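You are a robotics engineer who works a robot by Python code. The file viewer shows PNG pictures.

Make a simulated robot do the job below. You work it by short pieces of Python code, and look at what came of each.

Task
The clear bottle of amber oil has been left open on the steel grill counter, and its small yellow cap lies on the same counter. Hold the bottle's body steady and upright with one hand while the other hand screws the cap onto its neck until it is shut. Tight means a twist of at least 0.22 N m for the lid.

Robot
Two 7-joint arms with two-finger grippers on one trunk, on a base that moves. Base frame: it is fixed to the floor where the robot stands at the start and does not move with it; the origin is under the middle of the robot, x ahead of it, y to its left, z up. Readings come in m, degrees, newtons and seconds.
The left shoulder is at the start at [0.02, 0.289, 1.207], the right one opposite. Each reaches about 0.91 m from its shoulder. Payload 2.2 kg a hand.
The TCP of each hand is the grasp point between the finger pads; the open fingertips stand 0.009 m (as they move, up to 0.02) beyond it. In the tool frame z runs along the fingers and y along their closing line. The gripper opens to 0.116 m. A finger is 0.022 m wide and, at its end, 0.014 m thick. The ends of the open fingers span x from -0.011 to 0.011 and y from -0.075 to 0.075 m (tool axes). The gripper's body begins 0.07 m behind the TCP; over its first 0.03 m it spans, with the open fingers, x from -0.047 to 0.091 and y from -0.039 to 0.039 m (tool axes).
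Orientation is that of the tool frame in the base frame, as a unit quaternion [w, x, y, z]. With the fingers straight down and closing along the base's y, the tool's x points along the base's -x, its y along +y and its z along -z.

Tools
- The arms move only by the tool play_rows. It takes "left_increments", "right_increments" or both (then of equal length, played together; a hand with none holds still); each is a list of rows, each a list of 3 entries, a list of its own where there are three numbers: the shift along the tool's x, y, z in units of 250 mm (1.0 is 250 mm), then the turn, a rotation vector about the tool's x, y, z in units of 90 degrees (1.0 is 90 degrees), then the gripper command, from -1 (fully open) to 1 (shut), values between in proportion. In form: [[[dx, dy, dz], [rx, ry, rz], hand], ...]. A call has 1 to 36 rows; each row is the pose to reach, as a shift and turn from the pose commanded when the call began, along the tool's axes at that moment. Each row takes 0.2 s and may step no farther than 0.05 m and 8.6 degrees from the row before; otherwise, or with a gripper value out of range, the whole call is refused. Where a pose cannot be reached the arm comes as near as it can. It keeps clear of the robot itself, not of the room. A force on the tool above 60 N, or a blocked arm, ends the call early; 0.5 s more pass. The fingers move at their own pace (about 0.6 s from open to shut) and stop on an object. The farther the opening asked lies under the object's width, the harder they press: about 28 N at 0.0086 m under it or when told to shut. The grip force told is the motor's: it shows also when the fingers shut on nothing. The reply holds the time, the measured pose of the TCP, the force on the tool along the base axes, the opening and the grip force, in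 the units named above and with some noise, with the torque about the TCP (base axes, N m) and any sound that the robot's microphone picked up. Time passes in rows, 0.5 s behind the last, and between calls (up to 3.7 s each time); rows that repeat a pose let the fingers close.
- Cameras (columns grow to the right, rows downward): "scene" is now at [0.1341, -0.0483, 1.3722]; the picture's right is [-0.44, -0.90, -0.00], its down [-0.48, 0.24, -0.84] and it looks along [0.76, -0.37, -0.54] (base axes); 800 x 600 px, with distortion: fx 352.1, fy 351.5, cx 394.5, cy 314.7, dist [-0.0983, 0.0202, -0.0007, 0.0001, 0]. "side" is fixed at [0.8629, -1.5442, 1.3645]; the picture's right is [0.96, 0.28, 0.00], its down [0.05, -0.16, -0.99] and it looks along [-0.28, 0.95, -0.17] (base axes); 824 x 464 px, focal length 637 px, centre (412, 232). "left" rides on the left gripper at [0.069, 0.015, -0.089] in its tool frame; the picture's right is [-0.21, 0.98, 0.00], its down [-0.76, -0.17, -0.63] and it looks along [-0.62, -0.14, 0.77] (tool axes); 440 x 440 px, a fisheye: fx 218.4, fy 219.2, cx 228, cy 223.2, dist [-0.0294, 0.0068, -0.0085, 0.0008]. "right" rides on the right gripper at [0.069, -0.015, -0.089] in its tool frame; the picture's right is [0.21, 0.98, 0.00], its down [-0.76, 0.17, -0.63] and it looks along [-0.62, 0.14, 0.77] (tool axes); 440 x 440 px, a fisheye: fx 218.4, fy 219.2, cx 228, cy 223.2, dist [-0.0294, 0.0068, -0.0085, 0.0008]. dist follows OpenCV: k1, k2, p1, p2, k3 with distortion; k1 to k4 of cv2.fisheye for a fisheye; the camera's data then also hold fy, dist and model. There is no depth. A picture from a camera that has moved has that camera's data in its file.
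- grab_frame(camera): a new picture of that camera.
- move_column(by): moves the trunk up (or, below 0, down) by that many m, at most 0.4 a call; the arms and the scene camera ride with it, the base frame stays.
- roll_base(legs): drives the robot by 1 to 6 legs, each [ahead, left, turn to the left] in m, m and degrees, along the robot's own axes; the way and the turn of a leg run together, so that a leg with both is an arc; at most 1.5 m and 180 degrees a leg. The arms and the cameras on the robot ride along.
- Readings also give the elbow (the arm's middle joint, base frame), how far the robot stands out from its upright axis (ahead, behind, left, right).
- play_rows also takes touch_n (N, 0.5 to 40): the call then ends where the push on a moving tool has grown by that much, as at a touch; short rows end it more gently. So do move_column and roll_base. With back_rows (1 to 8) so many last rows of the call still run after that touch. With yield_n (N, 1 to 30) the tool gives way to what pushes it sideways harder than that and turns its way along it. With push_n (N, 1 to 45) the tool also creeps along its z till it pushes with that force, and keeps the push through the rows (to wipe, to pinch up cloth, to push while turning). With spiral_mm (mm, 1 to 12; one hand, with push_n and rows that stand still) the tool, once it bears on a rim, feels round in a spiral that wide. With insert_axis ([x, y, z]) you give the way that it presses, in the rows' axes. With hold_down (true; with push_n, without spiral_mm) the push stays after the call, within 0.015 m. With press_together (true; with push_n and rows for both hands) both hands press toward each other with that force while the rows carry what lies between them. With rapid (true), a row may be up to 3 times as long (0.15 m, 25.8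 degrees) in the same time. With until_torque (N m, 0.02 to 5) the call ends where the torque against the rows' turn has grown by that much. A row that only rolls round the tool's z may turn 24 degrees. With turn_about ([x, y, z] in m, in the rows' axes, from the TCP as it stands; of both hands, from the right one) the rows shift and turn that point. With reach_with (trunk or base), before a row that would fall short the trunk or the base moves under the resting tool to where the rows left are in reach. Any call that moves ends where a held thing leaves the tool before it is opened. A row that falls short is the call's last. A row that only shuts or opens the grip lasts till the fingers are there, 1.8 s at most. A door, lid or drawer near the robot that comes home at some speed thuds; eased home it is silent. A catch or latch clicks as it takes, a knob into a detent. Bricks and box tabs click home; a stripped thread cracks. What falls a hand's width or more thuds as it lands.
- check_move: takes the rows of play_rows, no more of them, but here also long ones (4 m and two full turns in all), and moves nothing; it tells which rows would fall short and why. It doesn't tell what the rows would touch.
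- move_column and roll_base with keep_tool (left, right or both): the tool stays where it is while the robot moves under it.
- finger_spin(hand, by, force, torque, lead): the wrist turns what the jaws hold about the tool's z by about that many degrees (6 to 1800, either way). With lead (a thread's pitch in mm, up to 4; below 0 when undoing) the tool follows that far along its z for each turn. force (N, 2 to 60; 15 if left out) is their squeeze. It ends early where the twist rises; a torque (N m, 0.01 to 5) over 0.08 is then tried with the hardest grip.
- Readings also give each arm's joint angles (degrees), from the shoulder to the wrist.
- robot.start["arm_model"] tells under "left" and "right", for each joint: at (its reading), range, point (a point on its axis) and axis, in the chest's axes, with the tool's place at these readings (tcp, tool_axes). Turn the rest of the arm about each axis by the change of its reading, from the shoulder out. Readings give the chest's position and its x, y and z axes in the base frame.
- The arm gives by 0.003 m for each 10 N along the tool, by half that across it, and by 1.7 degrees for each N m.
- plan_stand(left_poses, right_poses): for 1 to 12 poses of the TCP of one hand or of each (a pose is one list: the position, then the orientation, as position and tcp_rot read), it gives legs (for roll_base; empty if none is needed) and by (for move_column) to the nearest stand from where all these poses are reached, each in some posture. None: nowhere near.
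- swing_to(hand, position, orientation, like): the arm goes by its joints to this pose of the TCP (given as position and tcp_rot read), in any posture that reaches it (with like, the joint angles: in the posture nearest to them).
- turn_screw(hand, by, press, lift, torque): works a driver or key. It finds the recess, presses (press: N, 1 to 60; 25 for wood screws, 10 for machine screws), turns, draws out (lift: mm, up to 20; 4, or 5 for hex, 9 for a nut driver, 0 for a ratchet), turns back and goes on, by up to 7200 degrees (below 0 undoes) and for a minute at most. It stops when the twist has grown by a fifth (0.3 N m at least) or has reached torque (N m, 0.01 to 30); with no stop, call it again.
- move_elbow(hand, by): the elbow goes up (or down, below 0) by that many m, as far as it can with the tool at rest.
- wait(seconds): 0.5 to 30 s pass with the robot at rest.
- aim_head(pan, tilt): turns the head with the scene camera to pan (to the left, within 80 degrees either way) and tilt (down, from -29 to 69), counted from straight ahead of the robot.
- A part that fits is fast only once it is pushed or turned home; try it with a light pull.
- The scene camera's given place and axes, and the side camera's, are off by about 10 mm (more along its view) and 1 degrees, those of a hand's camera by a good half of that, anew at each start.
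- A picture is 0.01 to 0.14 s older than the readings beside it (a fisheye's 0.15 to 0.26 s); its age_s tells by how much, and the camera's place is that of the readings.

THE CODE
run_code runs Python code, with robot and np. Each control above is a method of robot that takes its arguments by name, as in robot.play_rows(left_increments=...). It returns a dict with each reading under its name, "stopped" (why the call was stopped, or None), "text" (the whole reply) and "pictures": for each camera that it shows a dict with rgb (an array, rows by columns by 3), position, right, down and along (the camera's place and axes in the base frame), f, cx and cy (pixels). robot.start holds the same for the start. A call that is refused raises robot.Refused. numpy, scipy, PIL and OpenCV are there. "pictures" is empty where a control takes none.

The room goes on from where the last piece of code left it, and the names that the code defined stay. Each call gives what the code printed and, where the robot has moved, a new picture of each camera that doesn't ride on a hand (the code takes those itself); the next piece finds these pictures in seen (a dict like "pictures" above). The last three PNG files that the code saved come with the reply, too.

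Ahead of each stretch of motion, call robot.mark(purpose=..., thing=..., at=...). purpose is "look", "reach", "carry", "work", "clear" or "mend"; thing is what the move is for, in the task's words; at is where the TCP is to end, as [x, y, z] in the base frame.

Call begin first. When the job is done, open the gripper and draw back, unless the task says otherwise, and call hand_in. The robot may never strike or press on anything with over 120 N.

Request:
begin()

```text
The code runs in /workdir/runs/start0.
clock: 0.0
left_position: [0.4704, 0.0612, 1.3019]
left_tcp_rot: [0.0, 0.0, 1.0, 0.001]
left_wrist_force: [0.8, -0.3, -0.1]
left_torque: [0.03, 0.0, -0.01]
left_grip_width: 0.1143
left_gripper_force: 0.0
left_joint angles: [155.3, -0.7, 38.2, 77.8, -14.6, -82.0, 37.8]
left_elbow: [0.1916, 0.2666, 1.527]
right_position: [0.3377, -0.3335, 1.2626]
right_tcp_rot: [-0.001, 0.0, 1.0, 0.001]
right_wrist_force: [0.5, 0.5, 0.1]
right_torque: [-0.01, 0.01, -0.01]
right_grip_width: 0.1145
right_gripper_force: 0.1
right_joint angles: [169.9, 50.8, 39.9, 118.2, -44.3, -91.1, 46.4]
right_elbow: [0.0902, -0.557, 1.4456]
trunk travel left (down, up): [-0.35, 0.14]
robot x, y, heading: [-0.0025, 0.0032, 0.0]
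stands out: [0.524, 0.275, 0.354, 0.645]
chest position: [0.0026, -0.0029, 1.206]
chest axes: [[1.0, 0.0, -0.003], [0.0, 1.0, 0.0023], [0.003, -0.0023, 1.0]]
head pan, tilt: [-26.2, 32.2]
at 0 s; pictures: scene, side
```

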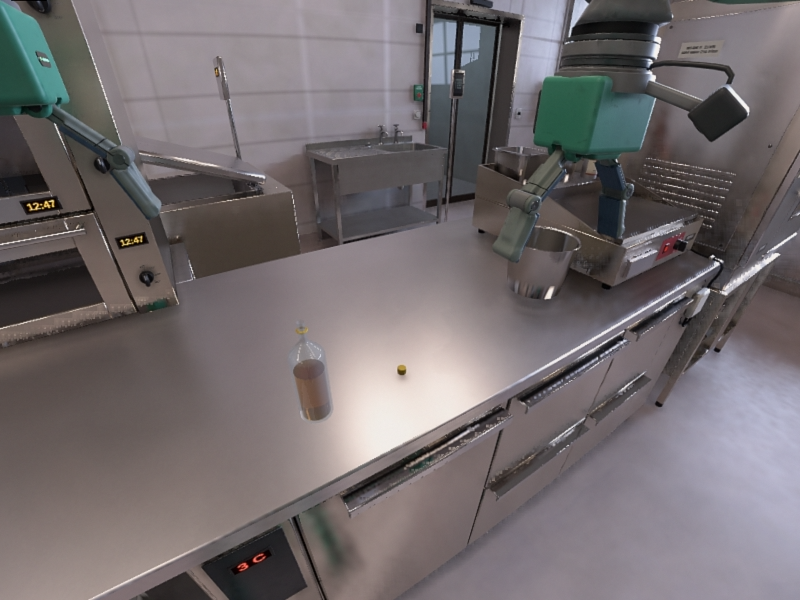

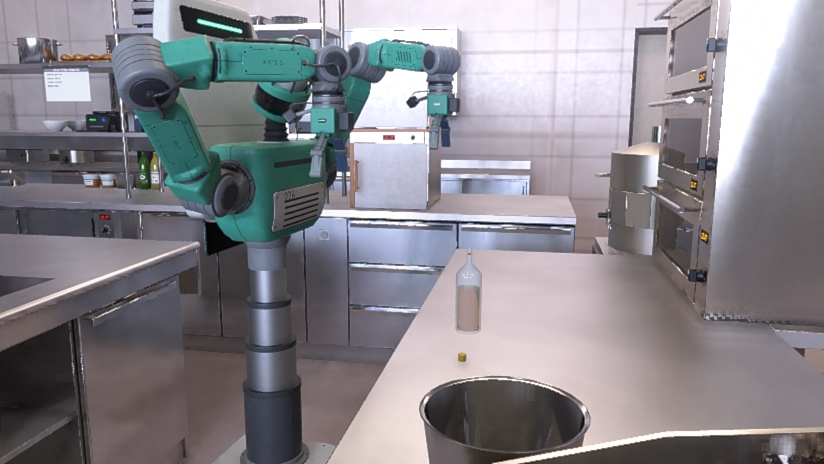

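```python
import cv2, json
from PIL import Image
s=robot.start
print(s.keys())
for k,v in s['pictures'].items():
    print(k,{a:b for a,b in v.items() if a!='rgb'})
print(s['arm_model'])
def crop(p,x0,y0,x1,y1,sc,name):
    im=Image.fromarray(p['rgb'][y0:y1,x0:x1]).resize(((x1-x0)*sc,(y1-y0)*sc),Image.BICUBIC); im.save(name)
crop(s['pictures']['scene'],270,300,430,440,6,'a.png')
crop(s['pictures']['side'],420,235,520,375,7,'b.png')
```

```text
dict_keys(['stopped', 'text', 'clock', 'left_position', 'left_tcp_rot', 'left_wrist_force', 'left_torque', 'left_grip_width', 'left_gripper_force', 'left_joint angles', 'left_elbow', 'right_position', 'right_tcp_rot', 'right_wrist_force', 'right_torque', 'right_grip_width', 'right_gripper_force', 'right_joint angles', 'right_elbow', 'trunk travel left (down, up)', 'robot x, y, heading', 'stands out', 'chest position', 'chest axes', 'head pan, tilt', 'pictures', 'arm_model'])
scene {'position': array([ 0.1341, -0.0483,  1.3722]), 'right': array([-4.417e-01, -8.972e-01, -8.000e-04]), 'down': array([-0.4808,  0.2375, -0.844 ]), 'along': array([ 0.7574, -0.3725, -0.5363]), 'f': 352.1, 'cx': 394.5, 'cy': 314.7, 'fy': 351.5, 'dist': array([-0.0983,  0.0202, -0.0007,  0.0001,  0.    ]), 'model': 'radial', 'age_s': 0.1}
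right {'position': array([ 0.2698, -0.3482,  1.3523]), 'right': array([-0.2122,  0.9773,  0.0028]), 'down': array([0.7581, 0.1627, 0.6314]), 'along': array([ 0.6166,  0.1361, -0.7755]), 'f': 218.4, 'cx': 228.0, 'cy': 223.2, 'fy': 219.2, 'dist': array([-0.0294,  0.0068, -0.0085,  0.0008]), 'model': 'fisheye', 'age_s': 0.199}
left {'position': array([0.3991, 0.077 , 1.3902]), 'right': array([0.2142, 0.9768, 0.0022]), 'down': array([ 0.7574, -0.1676,  0.6311]), 'along': array([ 0.6168, -0.1335, -0.7757]), 'f': 218.4, 'cx': 228.0, 'cy': 223.2, 'fy': 219.2, 'dist': array([-0.0294,  0.0068, -0.0085,  0.0008]), 'model': 'fisheye', 'age_s': 0.223}
side {'position': array([ 0.8629, -1.5442,  1.3645]), 'right': array([0.9593, 0.2822, 0.    ]), 'down': array([ 0.0484, -0.1644, -0.9852]), 'along': array([-0.2781,  0.9452, -0.1714]), 'f': 637.4, 'cx': 412.0, 'cy': 232.0, 'age_s': 0.093}
{'left': {'at': [155.31, -0.67, 38.18, 77.84, -14.62, -82.03, 37.76], 'range': [[-66.0, 170.0], [-23.0, 147.0], [-147.0, 147.0], [2.0, 144.0], [-164.0, 164.0], [-115.0, 115.0], [-172.0, 172.0]], 'point': [[0.0164, 0.2184, 0.0006], [0.0164, 0.2914, 0.0004], [0.0617, 0.2903, 0.0998], [0.1897, 0.2685, 0.3212], [0.282, 0.2071, 0.337], [0.461, 0.0684, 0.3068], [0.4613, 0.0682, 0.2518]], 'axis': [[0.0, -1.0, 0.0023], [-0.9098, 0.001, 0.415], [-0.4149, 0.0096, -0.9098], [0.5662, 0.7855, -0.2499], [-0.7836, 0.607, 0.1323], [-0.6124, -0.7906, -0.0004], [-0.0053, 0.0037, 1.0]], 'slides': [False, False, False, False, False, False, False], 'tcp': [0.4621, 0.0676, 0.0992], 'tool_axes': [[-1.0, 0.0001, -0.0053], [0.0001, 1.0, -0.0036], [0.0053, -0.0037, -1.0]]}, 'right': {'at': [169.93, 50.78, 39.93, 118.23, -44.34, -91.05, 46.4], 'range': [[-66.0, 170.0], [-23.0, 147.0], [-147.0, 147.0], [2.0, 144.0], [-164.0, 164.0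], [-115.0, 115.0], [-172.0, 172.0]], 'point': [[0.0164, -0.2128, 0.0016], [0.0164, -0.2858, 0.0018], [0.0283, -0.3702, 0.07], [0.0823, -0.5545, 0.2403], [0.1718, -0.492, 0.2648], [0.3293, -0.3265, 0.2692], [0.3296, -0.3267, 0.2142]], 'axis': [[0.0, -1.0, 0.0023], [0.9851, -0.0004, -0.172], [0.1087, -0.7733, 0.6247], [-0.5302, 0.4864, 0.6945], [0.6894, 0.7241, 0.0191], [0.7241, -0.6896, 0.0061], [0.0049, -0.0037, -1.0]], 'slides': [False, False, False, False, False, False, False], 'tcp': [0.3304, -0.3273, 0.0616], 'tool_axes': [[-1.0, -0.0001, -0.0049], [-0.0001, 1.0, -0.0037], [0.0049, -0.0037, -1.0]]}}
at 0 s; pictures: a.png, b.png
```

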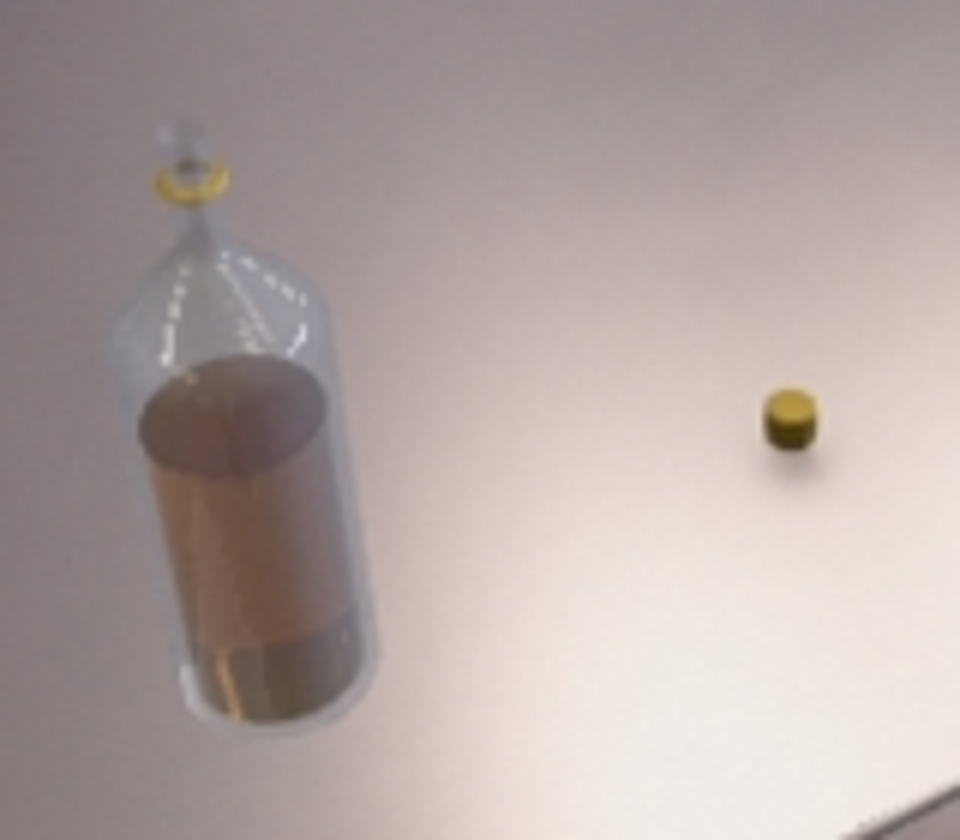

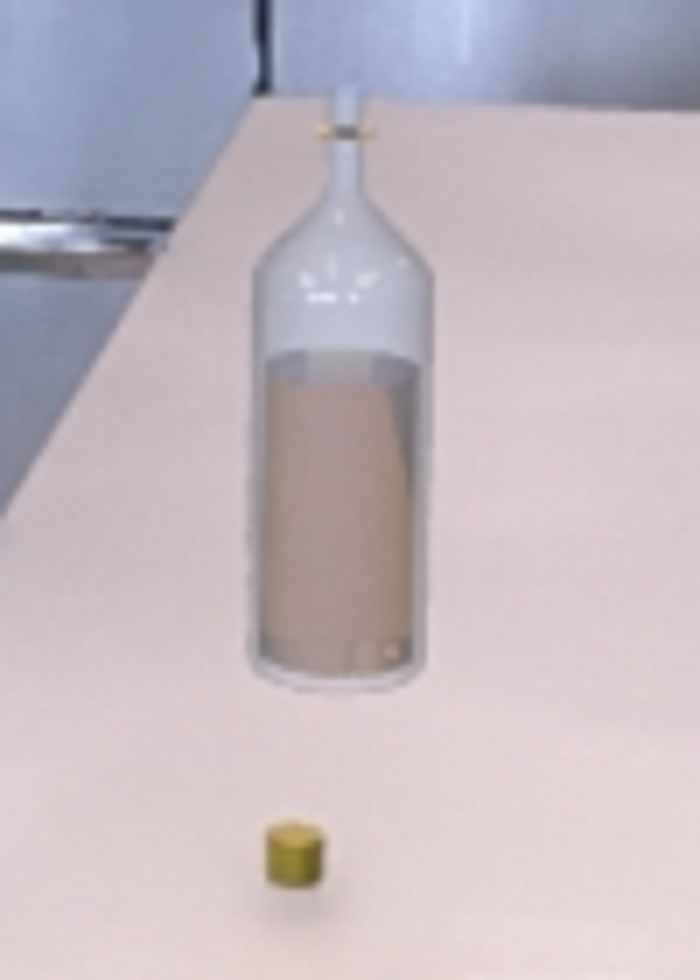

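```python
from scipy.spatial.transform import Rotation as Rot
def KK(p): return np.array([[p['f'],0,p['cx']],[0,p.get('fy',p['f']),p['cy']],[0,0,1.]])
def RR(p): return np.array([p['right'],p['down'],p['along']]).T
def ray(p,uv):
    pt=np.array([[uv]],float)
    if p.get('model')=='fisheye': n=cv2.fisheye.undistortPoints(pt,KK(p),np.array(p['dist']))[0,0]
    elif 'dist' in p: n=cv2.undistortPointsIter(pt,KK(p),np.array(p['dist']),None,None,(3,100,1e-9))[0,0]
    else: n=np.array([(uv[0]-p['cx'])/p['f'],(uv[1]-p['cy'])/p['f']])
    d=RR(p)@np.array([n[0],n[1],1]); return np.array(p['position']),d/np.linalg.norm(d)
def proj(p,X):
    X=np.atleast_2d(X).astype(float); c=(X-p['position'])@RR(p)
    if p.get('model')=='fisheye': return cv2.fisheye.projectPoints(c[None],np.zeros(3),np.zeros(3),KK(p),np.array(p['dist']))[0].reshape(-1,2)
    return cv2.projectPoints(c,np.zeros(3),np.zeros(3),KK(p),np.array(p.get('dist',np.zeros(5))))[0].reshape(-1,2)
def tri(rs):
    A=sum(np.eye(3)-np.outer(d,d) for o,d in rs); b=sum((np.eye(3)-np.outer(d,d))@o for o,d in rs)
    X=np.linalg.solve(A,b); return X,[round(float(np.linalg.norm(np.cross(X-o,d))),4) for o,d in rs]
def onz(r,z): o,d=r; return o+d*(z-o[2])/d[2]
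np.set_printoptions(precision=4,suppress=True)
P=s['pictures']; sc,sd=P['scene'],P['side']
def A(u,v): return (270+u/6-.5,300+v/6-.5)
def B(u,v): return (420+u/7-.5,235+v/7-.5)
for n,a,b in [('captop',A(791,405),B(296,833)),('ring',A(191,181),B(347,132)),('top',A(181,133),B(349,90)),('oil',A(233,416),B(343,368)),('bottom',A(279,668),B(338,664))]:
    print(n,tri([ray(sc,a),ray(sd,b)]))
Image.fromarray(np.hstack([P['left']['rgb'],P['right']['rgb']])).resize((1760,880),Image.BICUBIC).save('a.png')
```

```text
captop (array([ 0.6124, -0.3047,  0.8943]), [0.0078, 0.0078])
ring (array([ 0.5835, -0.1148,  1.0657]), [0.0048, 0.0048])
top (array([ 0.5839, -0.1144,  1.08  ]), [0.0049, 0.0049])
oil (array([ 0.5846, -0.1155,  0.9856]), [0.0056, 0.0056])
bottom (array([ 0.5857, -0.1162,  0.8828]), [0.0066, 0.0066])
at 0 s; pictures: a.png
```

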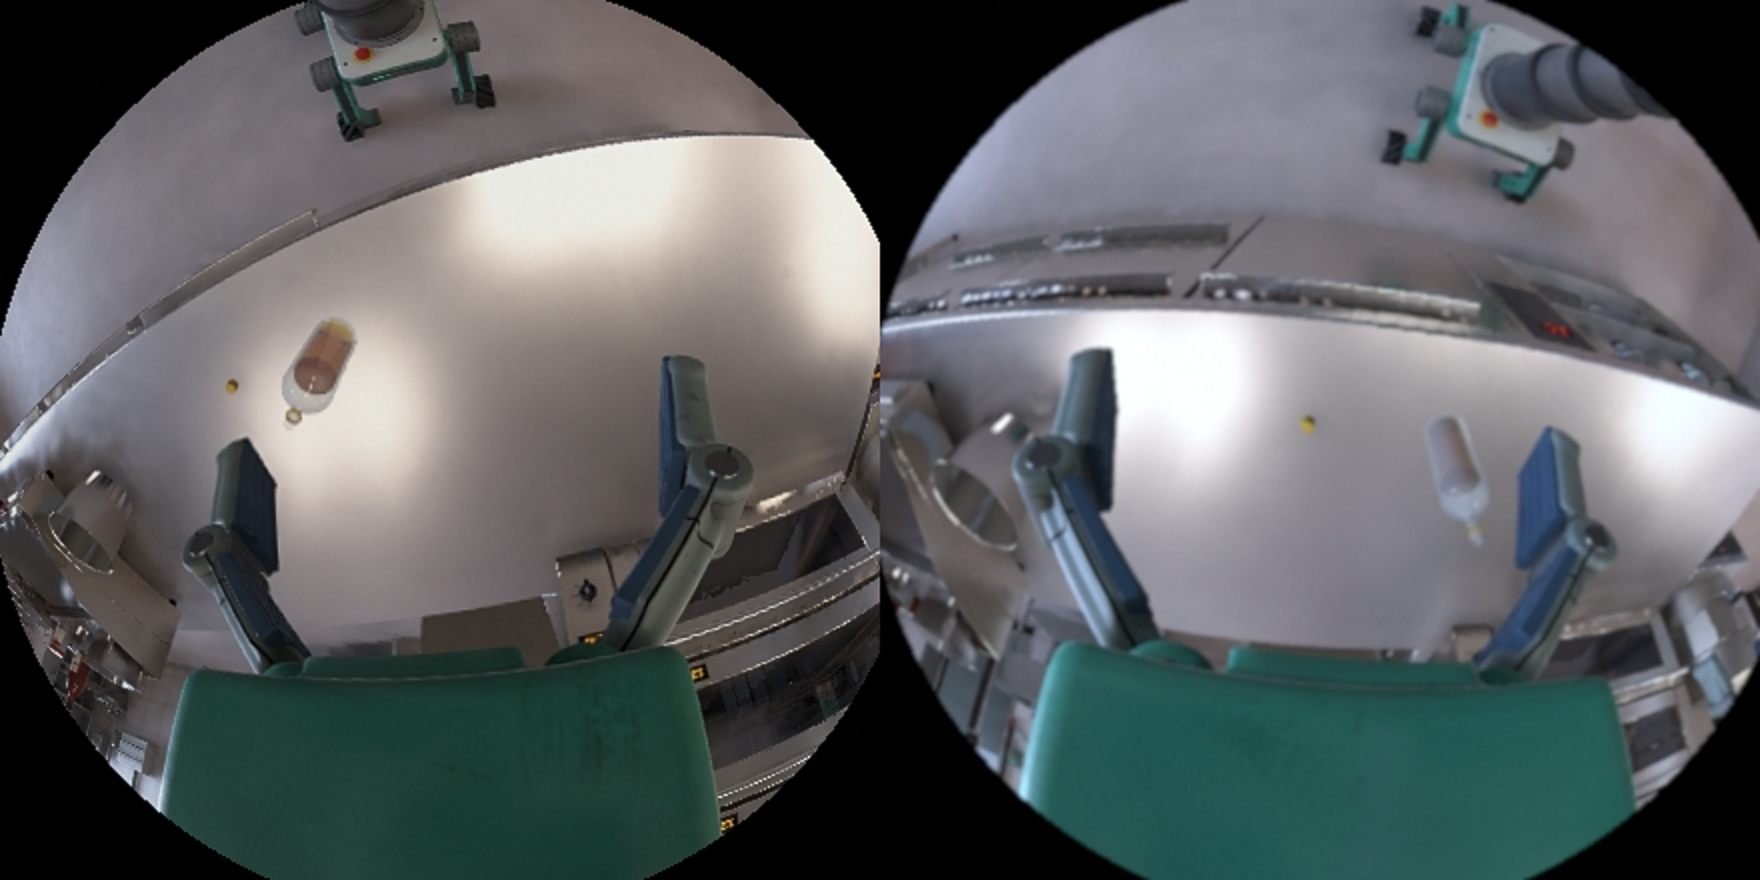

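```python
L0,R0=P['left'],P['right']
def cropim(p,cx,cy,w,h,sc):
    x0=int(round(cx-w/2)); y0=int(round(cy-h/2))
    im=Image.fromarray(p['rgb']).crop((x0,y0,x0+w,y0+h)).resize((w*sc,h*sc),Image.BICUBIC)
    return np.array(im),(x0,y0)
a,oa=cropim(L0,142,186,80,80,10); b,ob=cropim(R0,260,240,100,100,8)
print(oa,ob)
Image.fromarray(np.hstack([a,b])).save('a.png')
def q2R(q): return Rot.from_quat([q[1],q[2],q[3],q[0]])
def R2q(R): q=R.as_quat(); return [float(q[3]),float(q[0]),float(q[1]),float(q[2])]
def side_R(yaw,pitch):
    y,p=np.radians([yaw,pitch]); z=np.array([np.cos(y)*np.cos(p),np.sin(y)*np.cos(p),-np.sin(p)])
    x=np.array([np.cos(y)*np.sin(p),np.sin(y)*np.sin(p),np.cos(p)]); return Rot.from_matrix(np.array([x,np.cross(z,x),z]).T)
def down_R(yaw): return Rot.from_euler('z',yaw,degrees=True)*q2R([0,0,1,0])
def row(p0,R0_,p,R,g):
    return [(R0_.inv().apply(np.array(p)-p0)/0.25).tolist(),((R0_.inv()*R).as_rotvec()/(np.pi/2)).tolist(),float(g)]
cmd={h:(np.array(s[h+'_position']),q2R(s[h+'_tcp_rot'])) for h in('left','right')}
bot=np.array([0.585,-0.115,0.985])
for yaw,pitch in[(-45,15),(-60,15),(-60,25),(-45,5),(-75,15)]:
    R=side_R(yaw,pitch); z=R.apply([0,0,1])
    r=robot.check_move(left_increments=[row(*cmd['left'],bot-0.11*z,R,-1),row(*cmd['left'],bot,R,-1)])
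    print(yaw,pitch,r['text'])
for yaw in(0,30):
    R=down_R(yaw)
    r=robot.check_move(right_increments=[row(*cmd['right'],p,R,-1) for p in([0.612,-0.305,0.98],[0.612,-0.305,0.895],[0.6,-0.25,1.12],[0.585,-0.115,1.12],[0.585,-0.115,1.08])])
    print(yaw,r['text'])
```

```text
(102, 146) (210, 190)
-45 15 every row is in reach
-60 15 every row is in reach
-60 25 every row is in reach
-45 5 every row is in reach
-75 15 every row is in reach
0 every row is in reach
30 every row is in reach
at 0 s; pictures: scene, side, a.png
```

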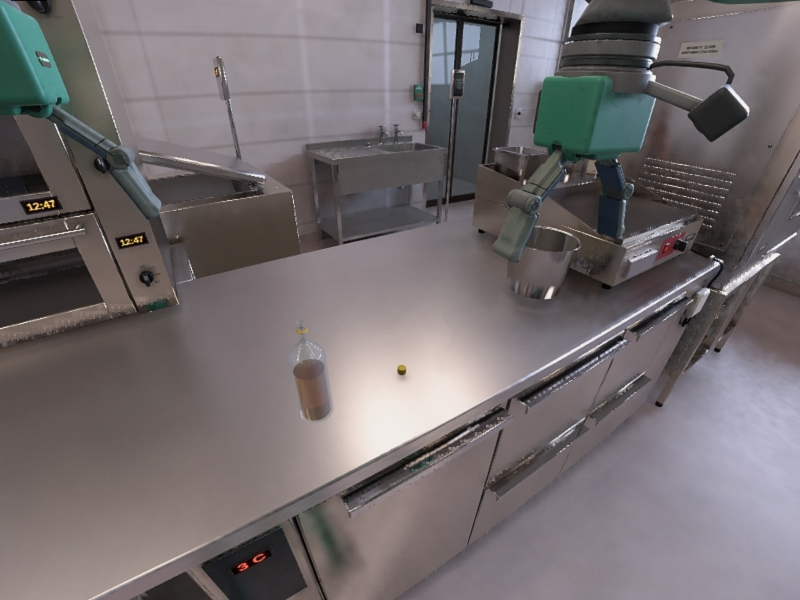

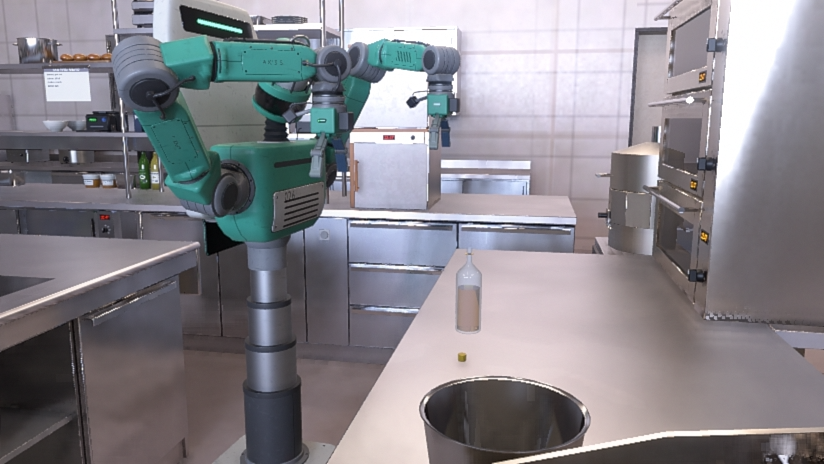

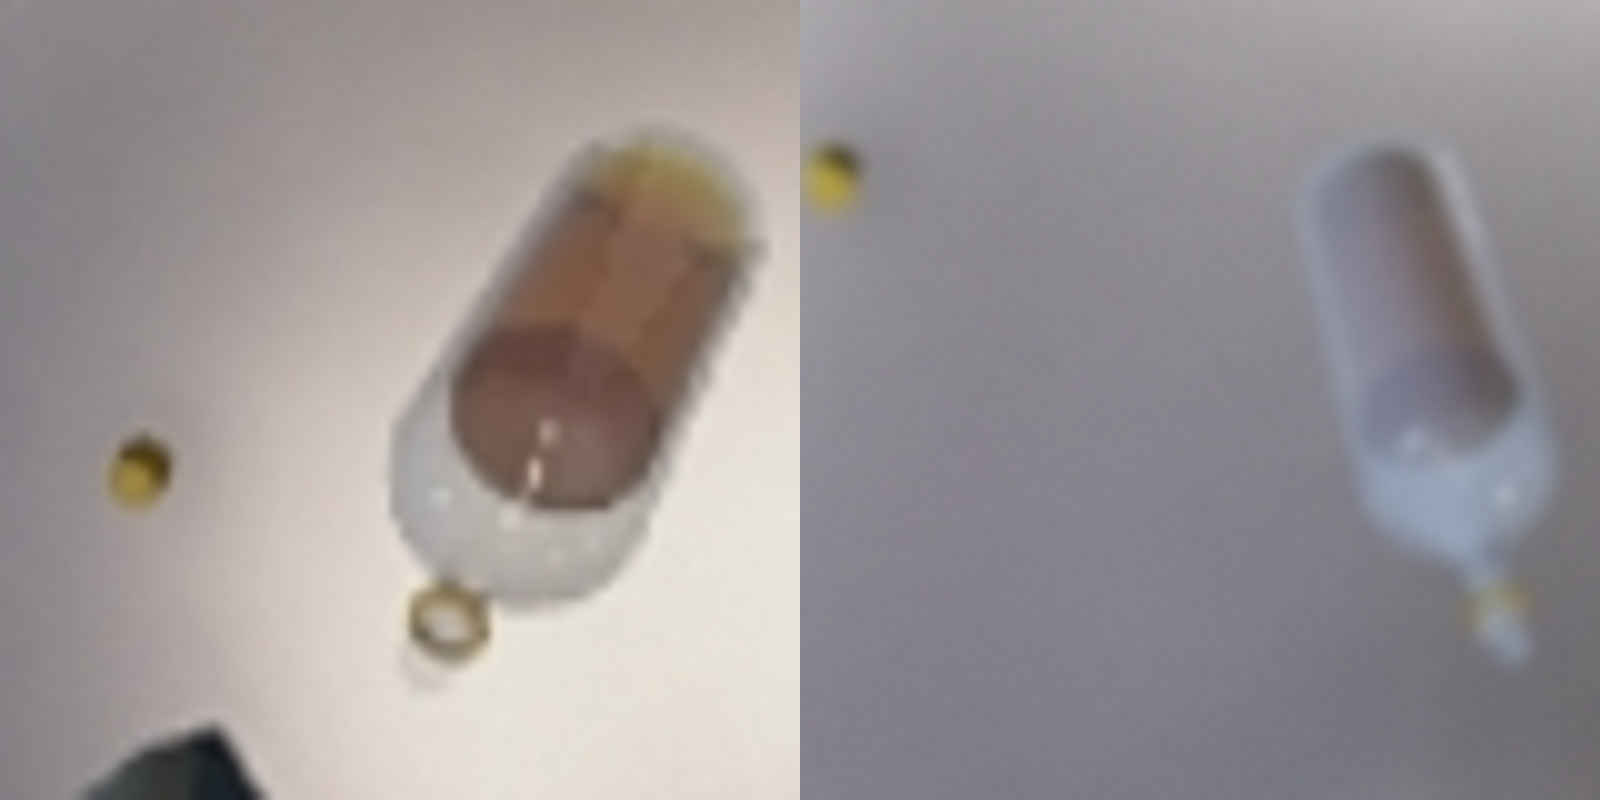

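```python
from scipy.optimize import least_squares
def cc(o,sc,u,v): return (o[0]+u/sc-.5,o[1]+v/sc-.5)
obs=[('scene',sc,'cap',A(791,420)),('scene',sc,'ring',A(191,181)),('scene',sc,'oil',A(233,416)),
('side',sd,'cap',B(295,855)),('side',sd,'ring',B(347,132)),('side',sd,'oil',B(343,368)),
('left',L0,'cap',cc(oa,10,140,474)),('left',L0,'ring',cc(oa,10,450,621)),('left',L0,'oil',cc(oa,10,556,419)),
('right',R0,'cap',cc(ob,8,34,178)),('right',R0,'ring',cc(ob,8,697,606)),('right',R0,'oil',cc(ob,8,642,406))]
CN=['scene','side','left','right']
def corr(p,e):
    q=dict(p); R=RR(p); q['position']=p['position']+R@e[:3]; R2=R@Rot.from_rotvec(e[3:]).as_matrix()
    q['right'],q['down'],q['along']=R2.T; return q
def ba(obs,init,extra=None,sig=0.5):
    names=list(init)
    def unpack(x): return {c:x[6*i:6*i+6] for i,c in enumerate(CN)},{n:x[24+3*i:27+3*i] for i,n in enumerate(names)}
    def f(x):
        E,X=unpack(x); r=[]
        for c,p,n,uv in obs: r+=list((proj(corr(p,E[c]),X[n])[0]-uv)/sig)
        for c in CN:
            k=1 if c in('scene','side') else .55
            r+=list(E[c][:3]/(k*np.array([.006,.006,.010])))+list(E[c][3:]/(k*np.radians(.6)))
        if extra: r+=list(extra(E,X))
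        return np.array(r)
    x0=np.r_[np.zeros(24),np.concatenate([init[n] for n in names])]
    o=least_squares(f,x0,x_scale=0.01); E,X=unpack(o.x); C=np.sqrt(np.diag(np.linalg.inv(o.jac.T@o.jac))); _,S=unpack(C)
    for n in names: print(n,X[n],'+-',S[n])
    for c in CN: print(c,E[c][:3],np.degrees(E[c][3:]))
    print('res px',np.round(o.fun[:2*len(obs)]*sig,1),'cost',o.cost)
    return E,X
E,X=ba(obs,{'cap':np.array([.61,-.3,.89]),'ring':np.array([.585,-.115,1.065]),'oil':np.array([.585,-.115,.985])},lambda E,X:(X['ring']-X['oil'])[:2]/0.0005)
```

```text
cap [ 0.6152 -0.3124  0.8817] +- [0.004  0.0036 0.0047]
ring [ 0.5889 -0.1247  1.0591] +- [0.0039 0.0031 0.0043]
oil [ 0.589  -0.1246  0.9795] +- [0.0039 0.0031 0.0048]
scene [0.0058 0.0011 0.0064] [-0.4575  0.4676  0.2801]
side [0.0022 0.0003 0.0028] [-0.2036  0.1484 -0.3479]
left [ 0.0016 -0.0006 -0.0014] [ 0.1156 -0.0675  0.0172]
right [-0.0005  0.0006 -0.0014] [-0.0591 -0.0733  0.0066]
res px [-0.1  0.2  0.  -0.1  0.1 -0.   0.2 -0.1 -0.   0.2 -0.2 -0.1 -0.3 -0.1
  0.2  0.1  0.1 -0.1 -0.1 -0.   0.1 -0.  -0.1  0.1] cost 2.8873822297271095
at 0 s; pictures: none, as the robot has not moved
```

```python
from scipy.spatial.transform import Slerp
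def ease(t): return t*t*(3-2*t)
def bez(ps,t):
    ps=[np.array(p,float) for p in ps]
    while len(ps)>1: ps=[a*(1-t)+b*t for a,b in zip(ps[:-1],ps[1:])]
    return ps[0]
def path(h,ctrl,R1,n,g0,g1=None):
    p0,R0_=cmd[h]; g1=g0 if g1 is None else g1
    sl=Slerp([0,1],Rot.concatenate([R0_,R1])); out=[]
    for i in range(1,n+1):
        t=ease(i/n); out.append((bez([p0]+list(ctrl),t),sl(t),g0+(g1-g0)*t))
    return out
def rows_of(h,poses): return [row(*cmd[h],p,R,g) for p,R,g in poses]
def steps(h,poses):
    q=[cmd[h]]+[(p,R) for p,R,g in poses]
    return max(np.linalg.norm(a[0]-b[0]) for a,b in zip(q,q[1:])),max(np.degrees((a[1].inv()*b[1]).magnitude()) for a,b in zip(q,q[1:]))
last=s
def play(h,poses,**k):
    global last
    r=robot.play_rows(**{h+'_increments':rows_of(h,poses)},**k); last=r
    if r['stopped'] or 'push_n' in k or 'yield_n' in k: cmd[h]=(np.array(r[h+'_position']),q2R(r[h+'_tcp_rot']))
    else: cmd[h]=(np.array(poses[-1][0]),poses[-1][1])
    print(r['text']); return r
def gw(w): return 1-2*w/0.116
def grab(c):
    r=robot.grab_frame(camera=c); return r['pictures'][c]
bot=np.array([0.589,-0.1246,0.988])
RL=side_R(-60,10); zL=RL.apply([0,0,1])
pre=bot-0.085*zL
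poses=path('left',[bot-0.20*zL+[0,0,0.02],pre],RL,26,-1)
print(steps('left',poses))
pts=np.array([[x,y,z] for x in(-.011,.011) for y in(-.075,.075) for z in(0.01,-.04)]+[[x,y,z] for x in(-.05,.10) for y in(-.045,.045) for z in(-.07,-.12)])
for p,R,g in poses[::3]+poses[-1:]:
    W=p+R.apply(pts); d=np.hypot(np.linalg.norm(W[:,:2]-bot[:2],axis=1),np.clip(W[:,2]-1.075,0,9))-0.031
    print(p,round(d.min(),3),round(W[:,2].min(),3))
print(robot.check_move(left_increments=rows_of('left',poses+[(bot,RL,-1)]))['text'])
r=robot.grab_frame(camera='left'); print(r.keys(), r['text'])
```

```text
(np.float64(0.02132132999236589), np.float64(7.774656999384205))
[0.4706 0.0611 1.2997] 0.233 1.289
[0.4731 0.0589 1.2698] 0.209 1.253
[0.4787 0.0531 1.2164] 0.167 1.188
[0.4877 0.0421 1.1547] 0.122 1.116
[0.4996 0.0253 1.0975] 0.09 1.054
[0.5137 0.0036 1.053 ] 0.075 1.013
[ 0.5281 -0.0197  1.024 ] 0.076 0.992
[ 0.5401 -0.0399  1.0087] 0.075 0.972
[ 0.5467 -0.0513  1.0031] 0.073 0.966
[ 0.5471 -0.0521  1.0028] 0.073 0.966
every row is in reach
dict_keys(['stopped', 'text', 'taken', 'pictures']) taken
at 0 s; pictures: scene, side
```

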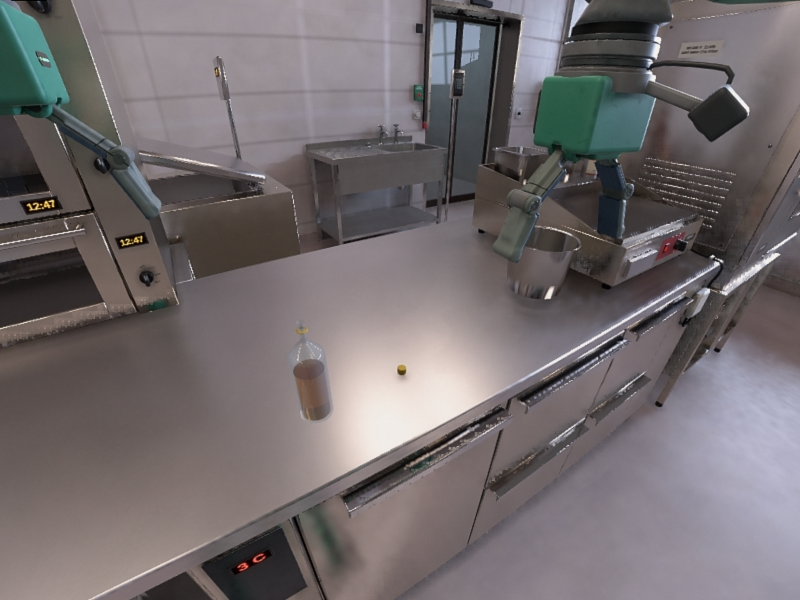

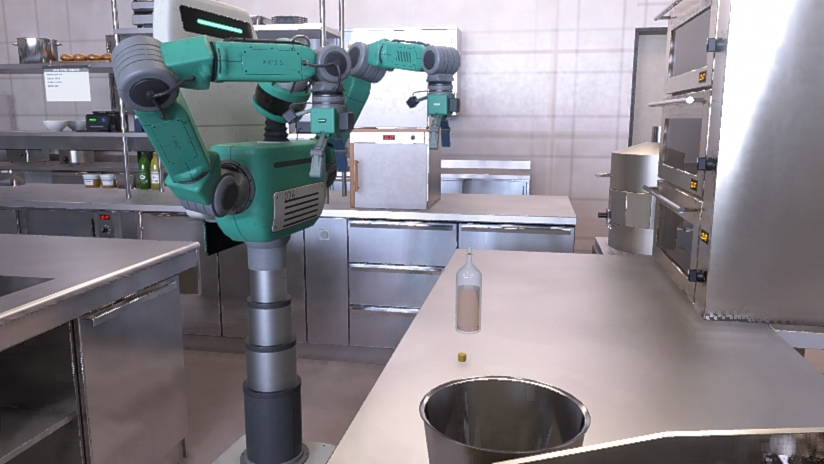

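```python
robot.mark(purpose='reach',thing='clear bottle of amber oil',at=bot.tolist())
r=play('left',poses); rL1=r
L1=grab('left'); print({a:b for a,b in L1.items() if a!='rgb'})
Image.fromarray(L1['rgb']).resize((1320,1320),Image.BICUBIC).save('a.png')
for n in X: print(n,proj(corr(L1,E['left']),X[n])*3)
```

```text
clock: 6.4
left_position: [0.5463, -0.0498, 1.0044]
left_tcp_rot: [0.323, 0.662, -0.383, 0.558]
left_wrist_force: [0.4, 0.3, 0.1]
left_torque: [0.02, 0.0, -0.01]
left_grip_width: 0.1143
left_gripper_force: 0.1
left_joint angles: [59.9, 29.2, 100.6, 104.4, 16.8, 16.7, 47.6]
left_elbow: [0.3128, 0.4384, 1.0458]
right_position: [0.3374, -0.3325, 1.2636]
right_tcp_rot: [-0.001, 0.0, 1.0, 0.001]
right_wrist_force: [0.6, -0.4, -0.1]
right_torque: [-0.01, 0.02, 0.03]
right_grip_width: 0.1145
right_gripper_force: 0.0
right_joint angles: [170.0, 50.9, 39.9, 118.2, -44.3, -91.1, 46.3]
right_elbow: [0.0864, -0.5577, 1.4446]
left joints allow a turn about the tool's z of: [360.0, -190.0]
trunk travel left (down, up): [-0.35, 0.14]
robot x, y, heading: [-0.0025, 0.0032, 0.0]
stands out: [0.615, 0.274, 0.506, 0.644]
chest position: [0.0042, -0.0016, 1.2064]
chest axes: [[1.0, 0.0, -0.0034], [0.0, 1.0, 0.0015], [0.0034, -0.0015, 1.0]]
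head pan, tilt: [-26.2, 32.2]
{'position': array([0.4918, 0.0076, 1.087 ]), 'right': array([-0.8632, -0.4583, -0.2116]), 'down': array([-0.2322,  0.7326, -0.6398]), 'along': array([ 0.4482, -0.5032, -0.7388]), 'f': 218.4, 'cx': 228.0, 'cy': 223.2, 'fy': 219.2, 'dist': array([-0.0294,  0.0068, -0.0085,  0.0008]), 'model': 'fisheye', 'age_s': 0.228}
cap [[821.7591 450.7311]]
ring [[605.9284 248.8971]]
oil [[677.535  502.6984]]
at 6 s; pictures: scene, side, a.png
```

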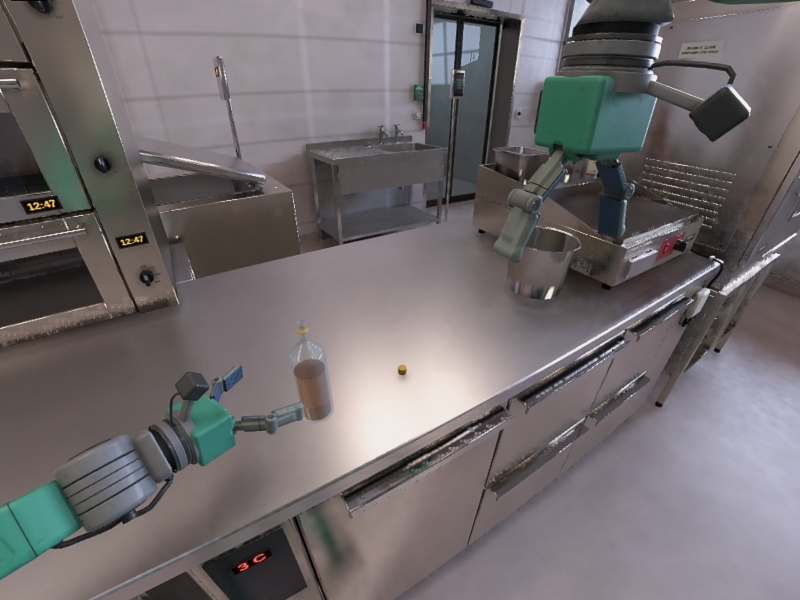

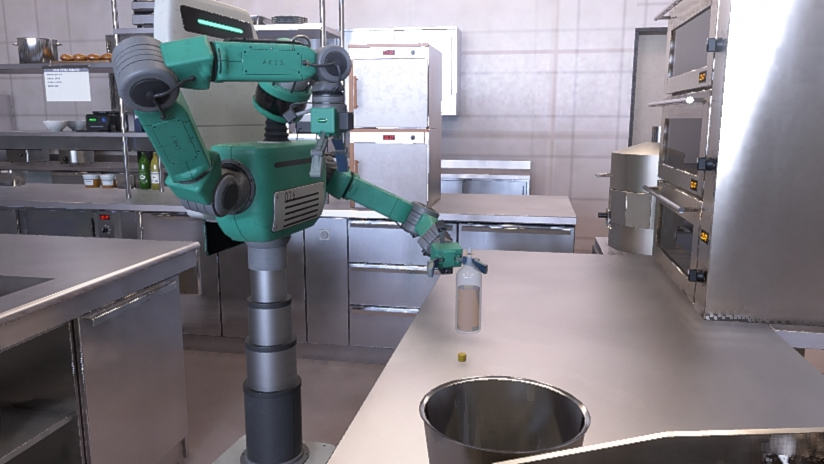

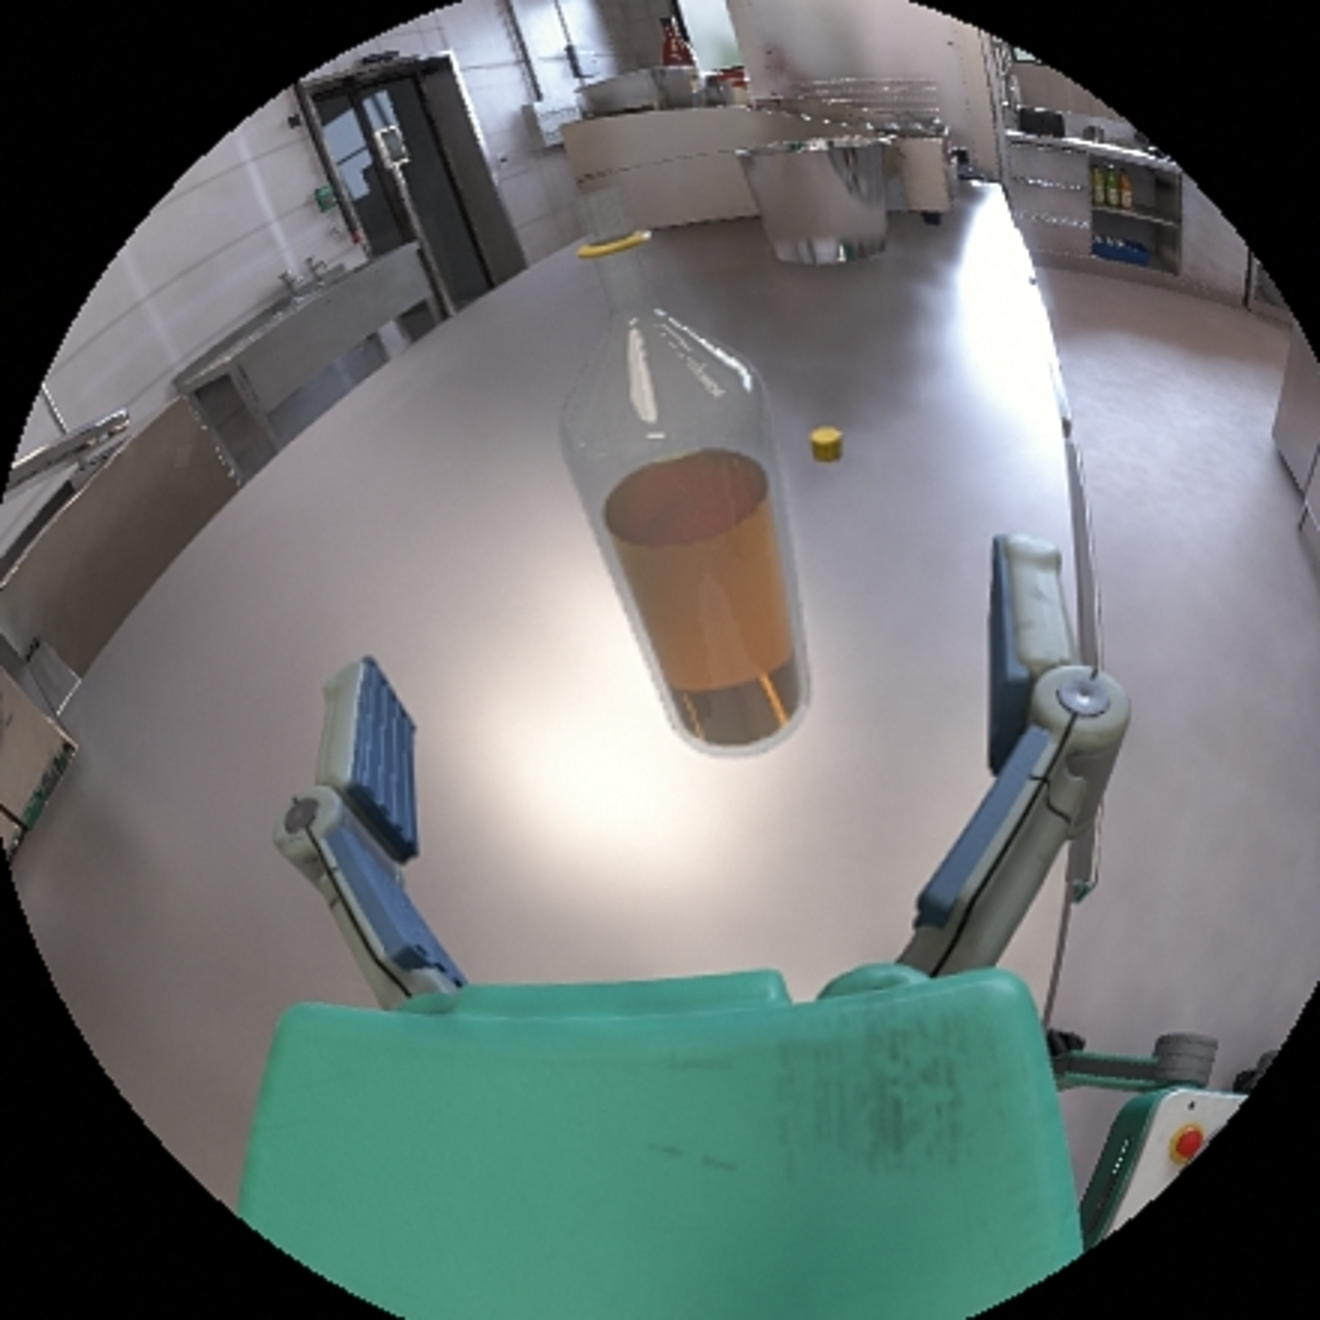

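```python
def avg(c,n=6):
    ps=[grab(c) for i in range(n)]; p=dict(ps[-1]); p['rgb']=np.mean([q['rgb'] for q in ps],0).round().astype(np.uint8)
    for k in('position','right','down','along'): p[k]=np.mean([q[k] for q in ps],0)
    print(c,'pos sd',np.std([q['position'] for q in ps],0)); return p
L1=avg('left'); R1=avg('right')
def tool(r,h): return np.array(r[h+'_position']),q2R(r[h+'_tcp_rot'])
def view(p,cx,cy,w,h,sc,pts=(),lines=()):
    a,o=cropim(p,cx,cy,w,h,sc); a=a.copy()
    for uv in pts: cv2.circle(a,tuple(np.round((np.array(uv)-o+.5)*sc).astype(int).tolist()),3,(255,0,0),-1)
    for l in lines: cv2.polylines(a,[np.round((np.array(l)-o+.5)*sc).astype(np.int32)],True,(255,0,0),1,cv2.LINE_AA)
    print('origin',o,'scale',sc); return a
ims=[]
for h,p in(('left',L1),('right',R1)):
    t,R=tool(rL1,h); print(h,R.inv().apply(p['position']-t), R.inv().as_matrix()@RR(p))
    row_=[]
    for sg in(-1,1):
        q=np.array([[.011,sg*.0572,.009],[-.011,sg*.0572,.009],[-.011,sg*.0572,-.03],[.011,sg*.0572,-.03]])
        uv=proj(p,t+R.apply(q)); c=uv.mean(0)
        row_.append(view(p,c[0],c[1],100,100,7,lines=[uv]))
    ims.append(np.hstack(row_))
Image.fromarray(np.vstack(ims)).save('a.png')
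Image.fromarray(view(L1,235,125,120,140,9)).save('b.png')
```

```text
left pos sd [0. 0. 0.]
right pos sd [0. 0. 0.]
left [ 0.0684  0.0187 -0.0898] [[-0.2143 -0.7575 -0.6166]
 [ 0.9767 -0.1639 -0.138 ]
 [ 0.0035 -0.6319  0.7751]]
origin (74, 200) scale 7
origin (286, 166) scale 7
right [ 0.0678 -0.0151 -0.089 ] [[ 0.2122 -0.7575 -0.6173]
 [ 0.9773  0.1634  0.1353]
 [-0.0016 -0.6319  0.775 ]]
origin (64, 165) scale 7
origin (279, 199) scale 7
origin (175, 55) scale 9
at 6 s; pictures: a.png, b.png
```

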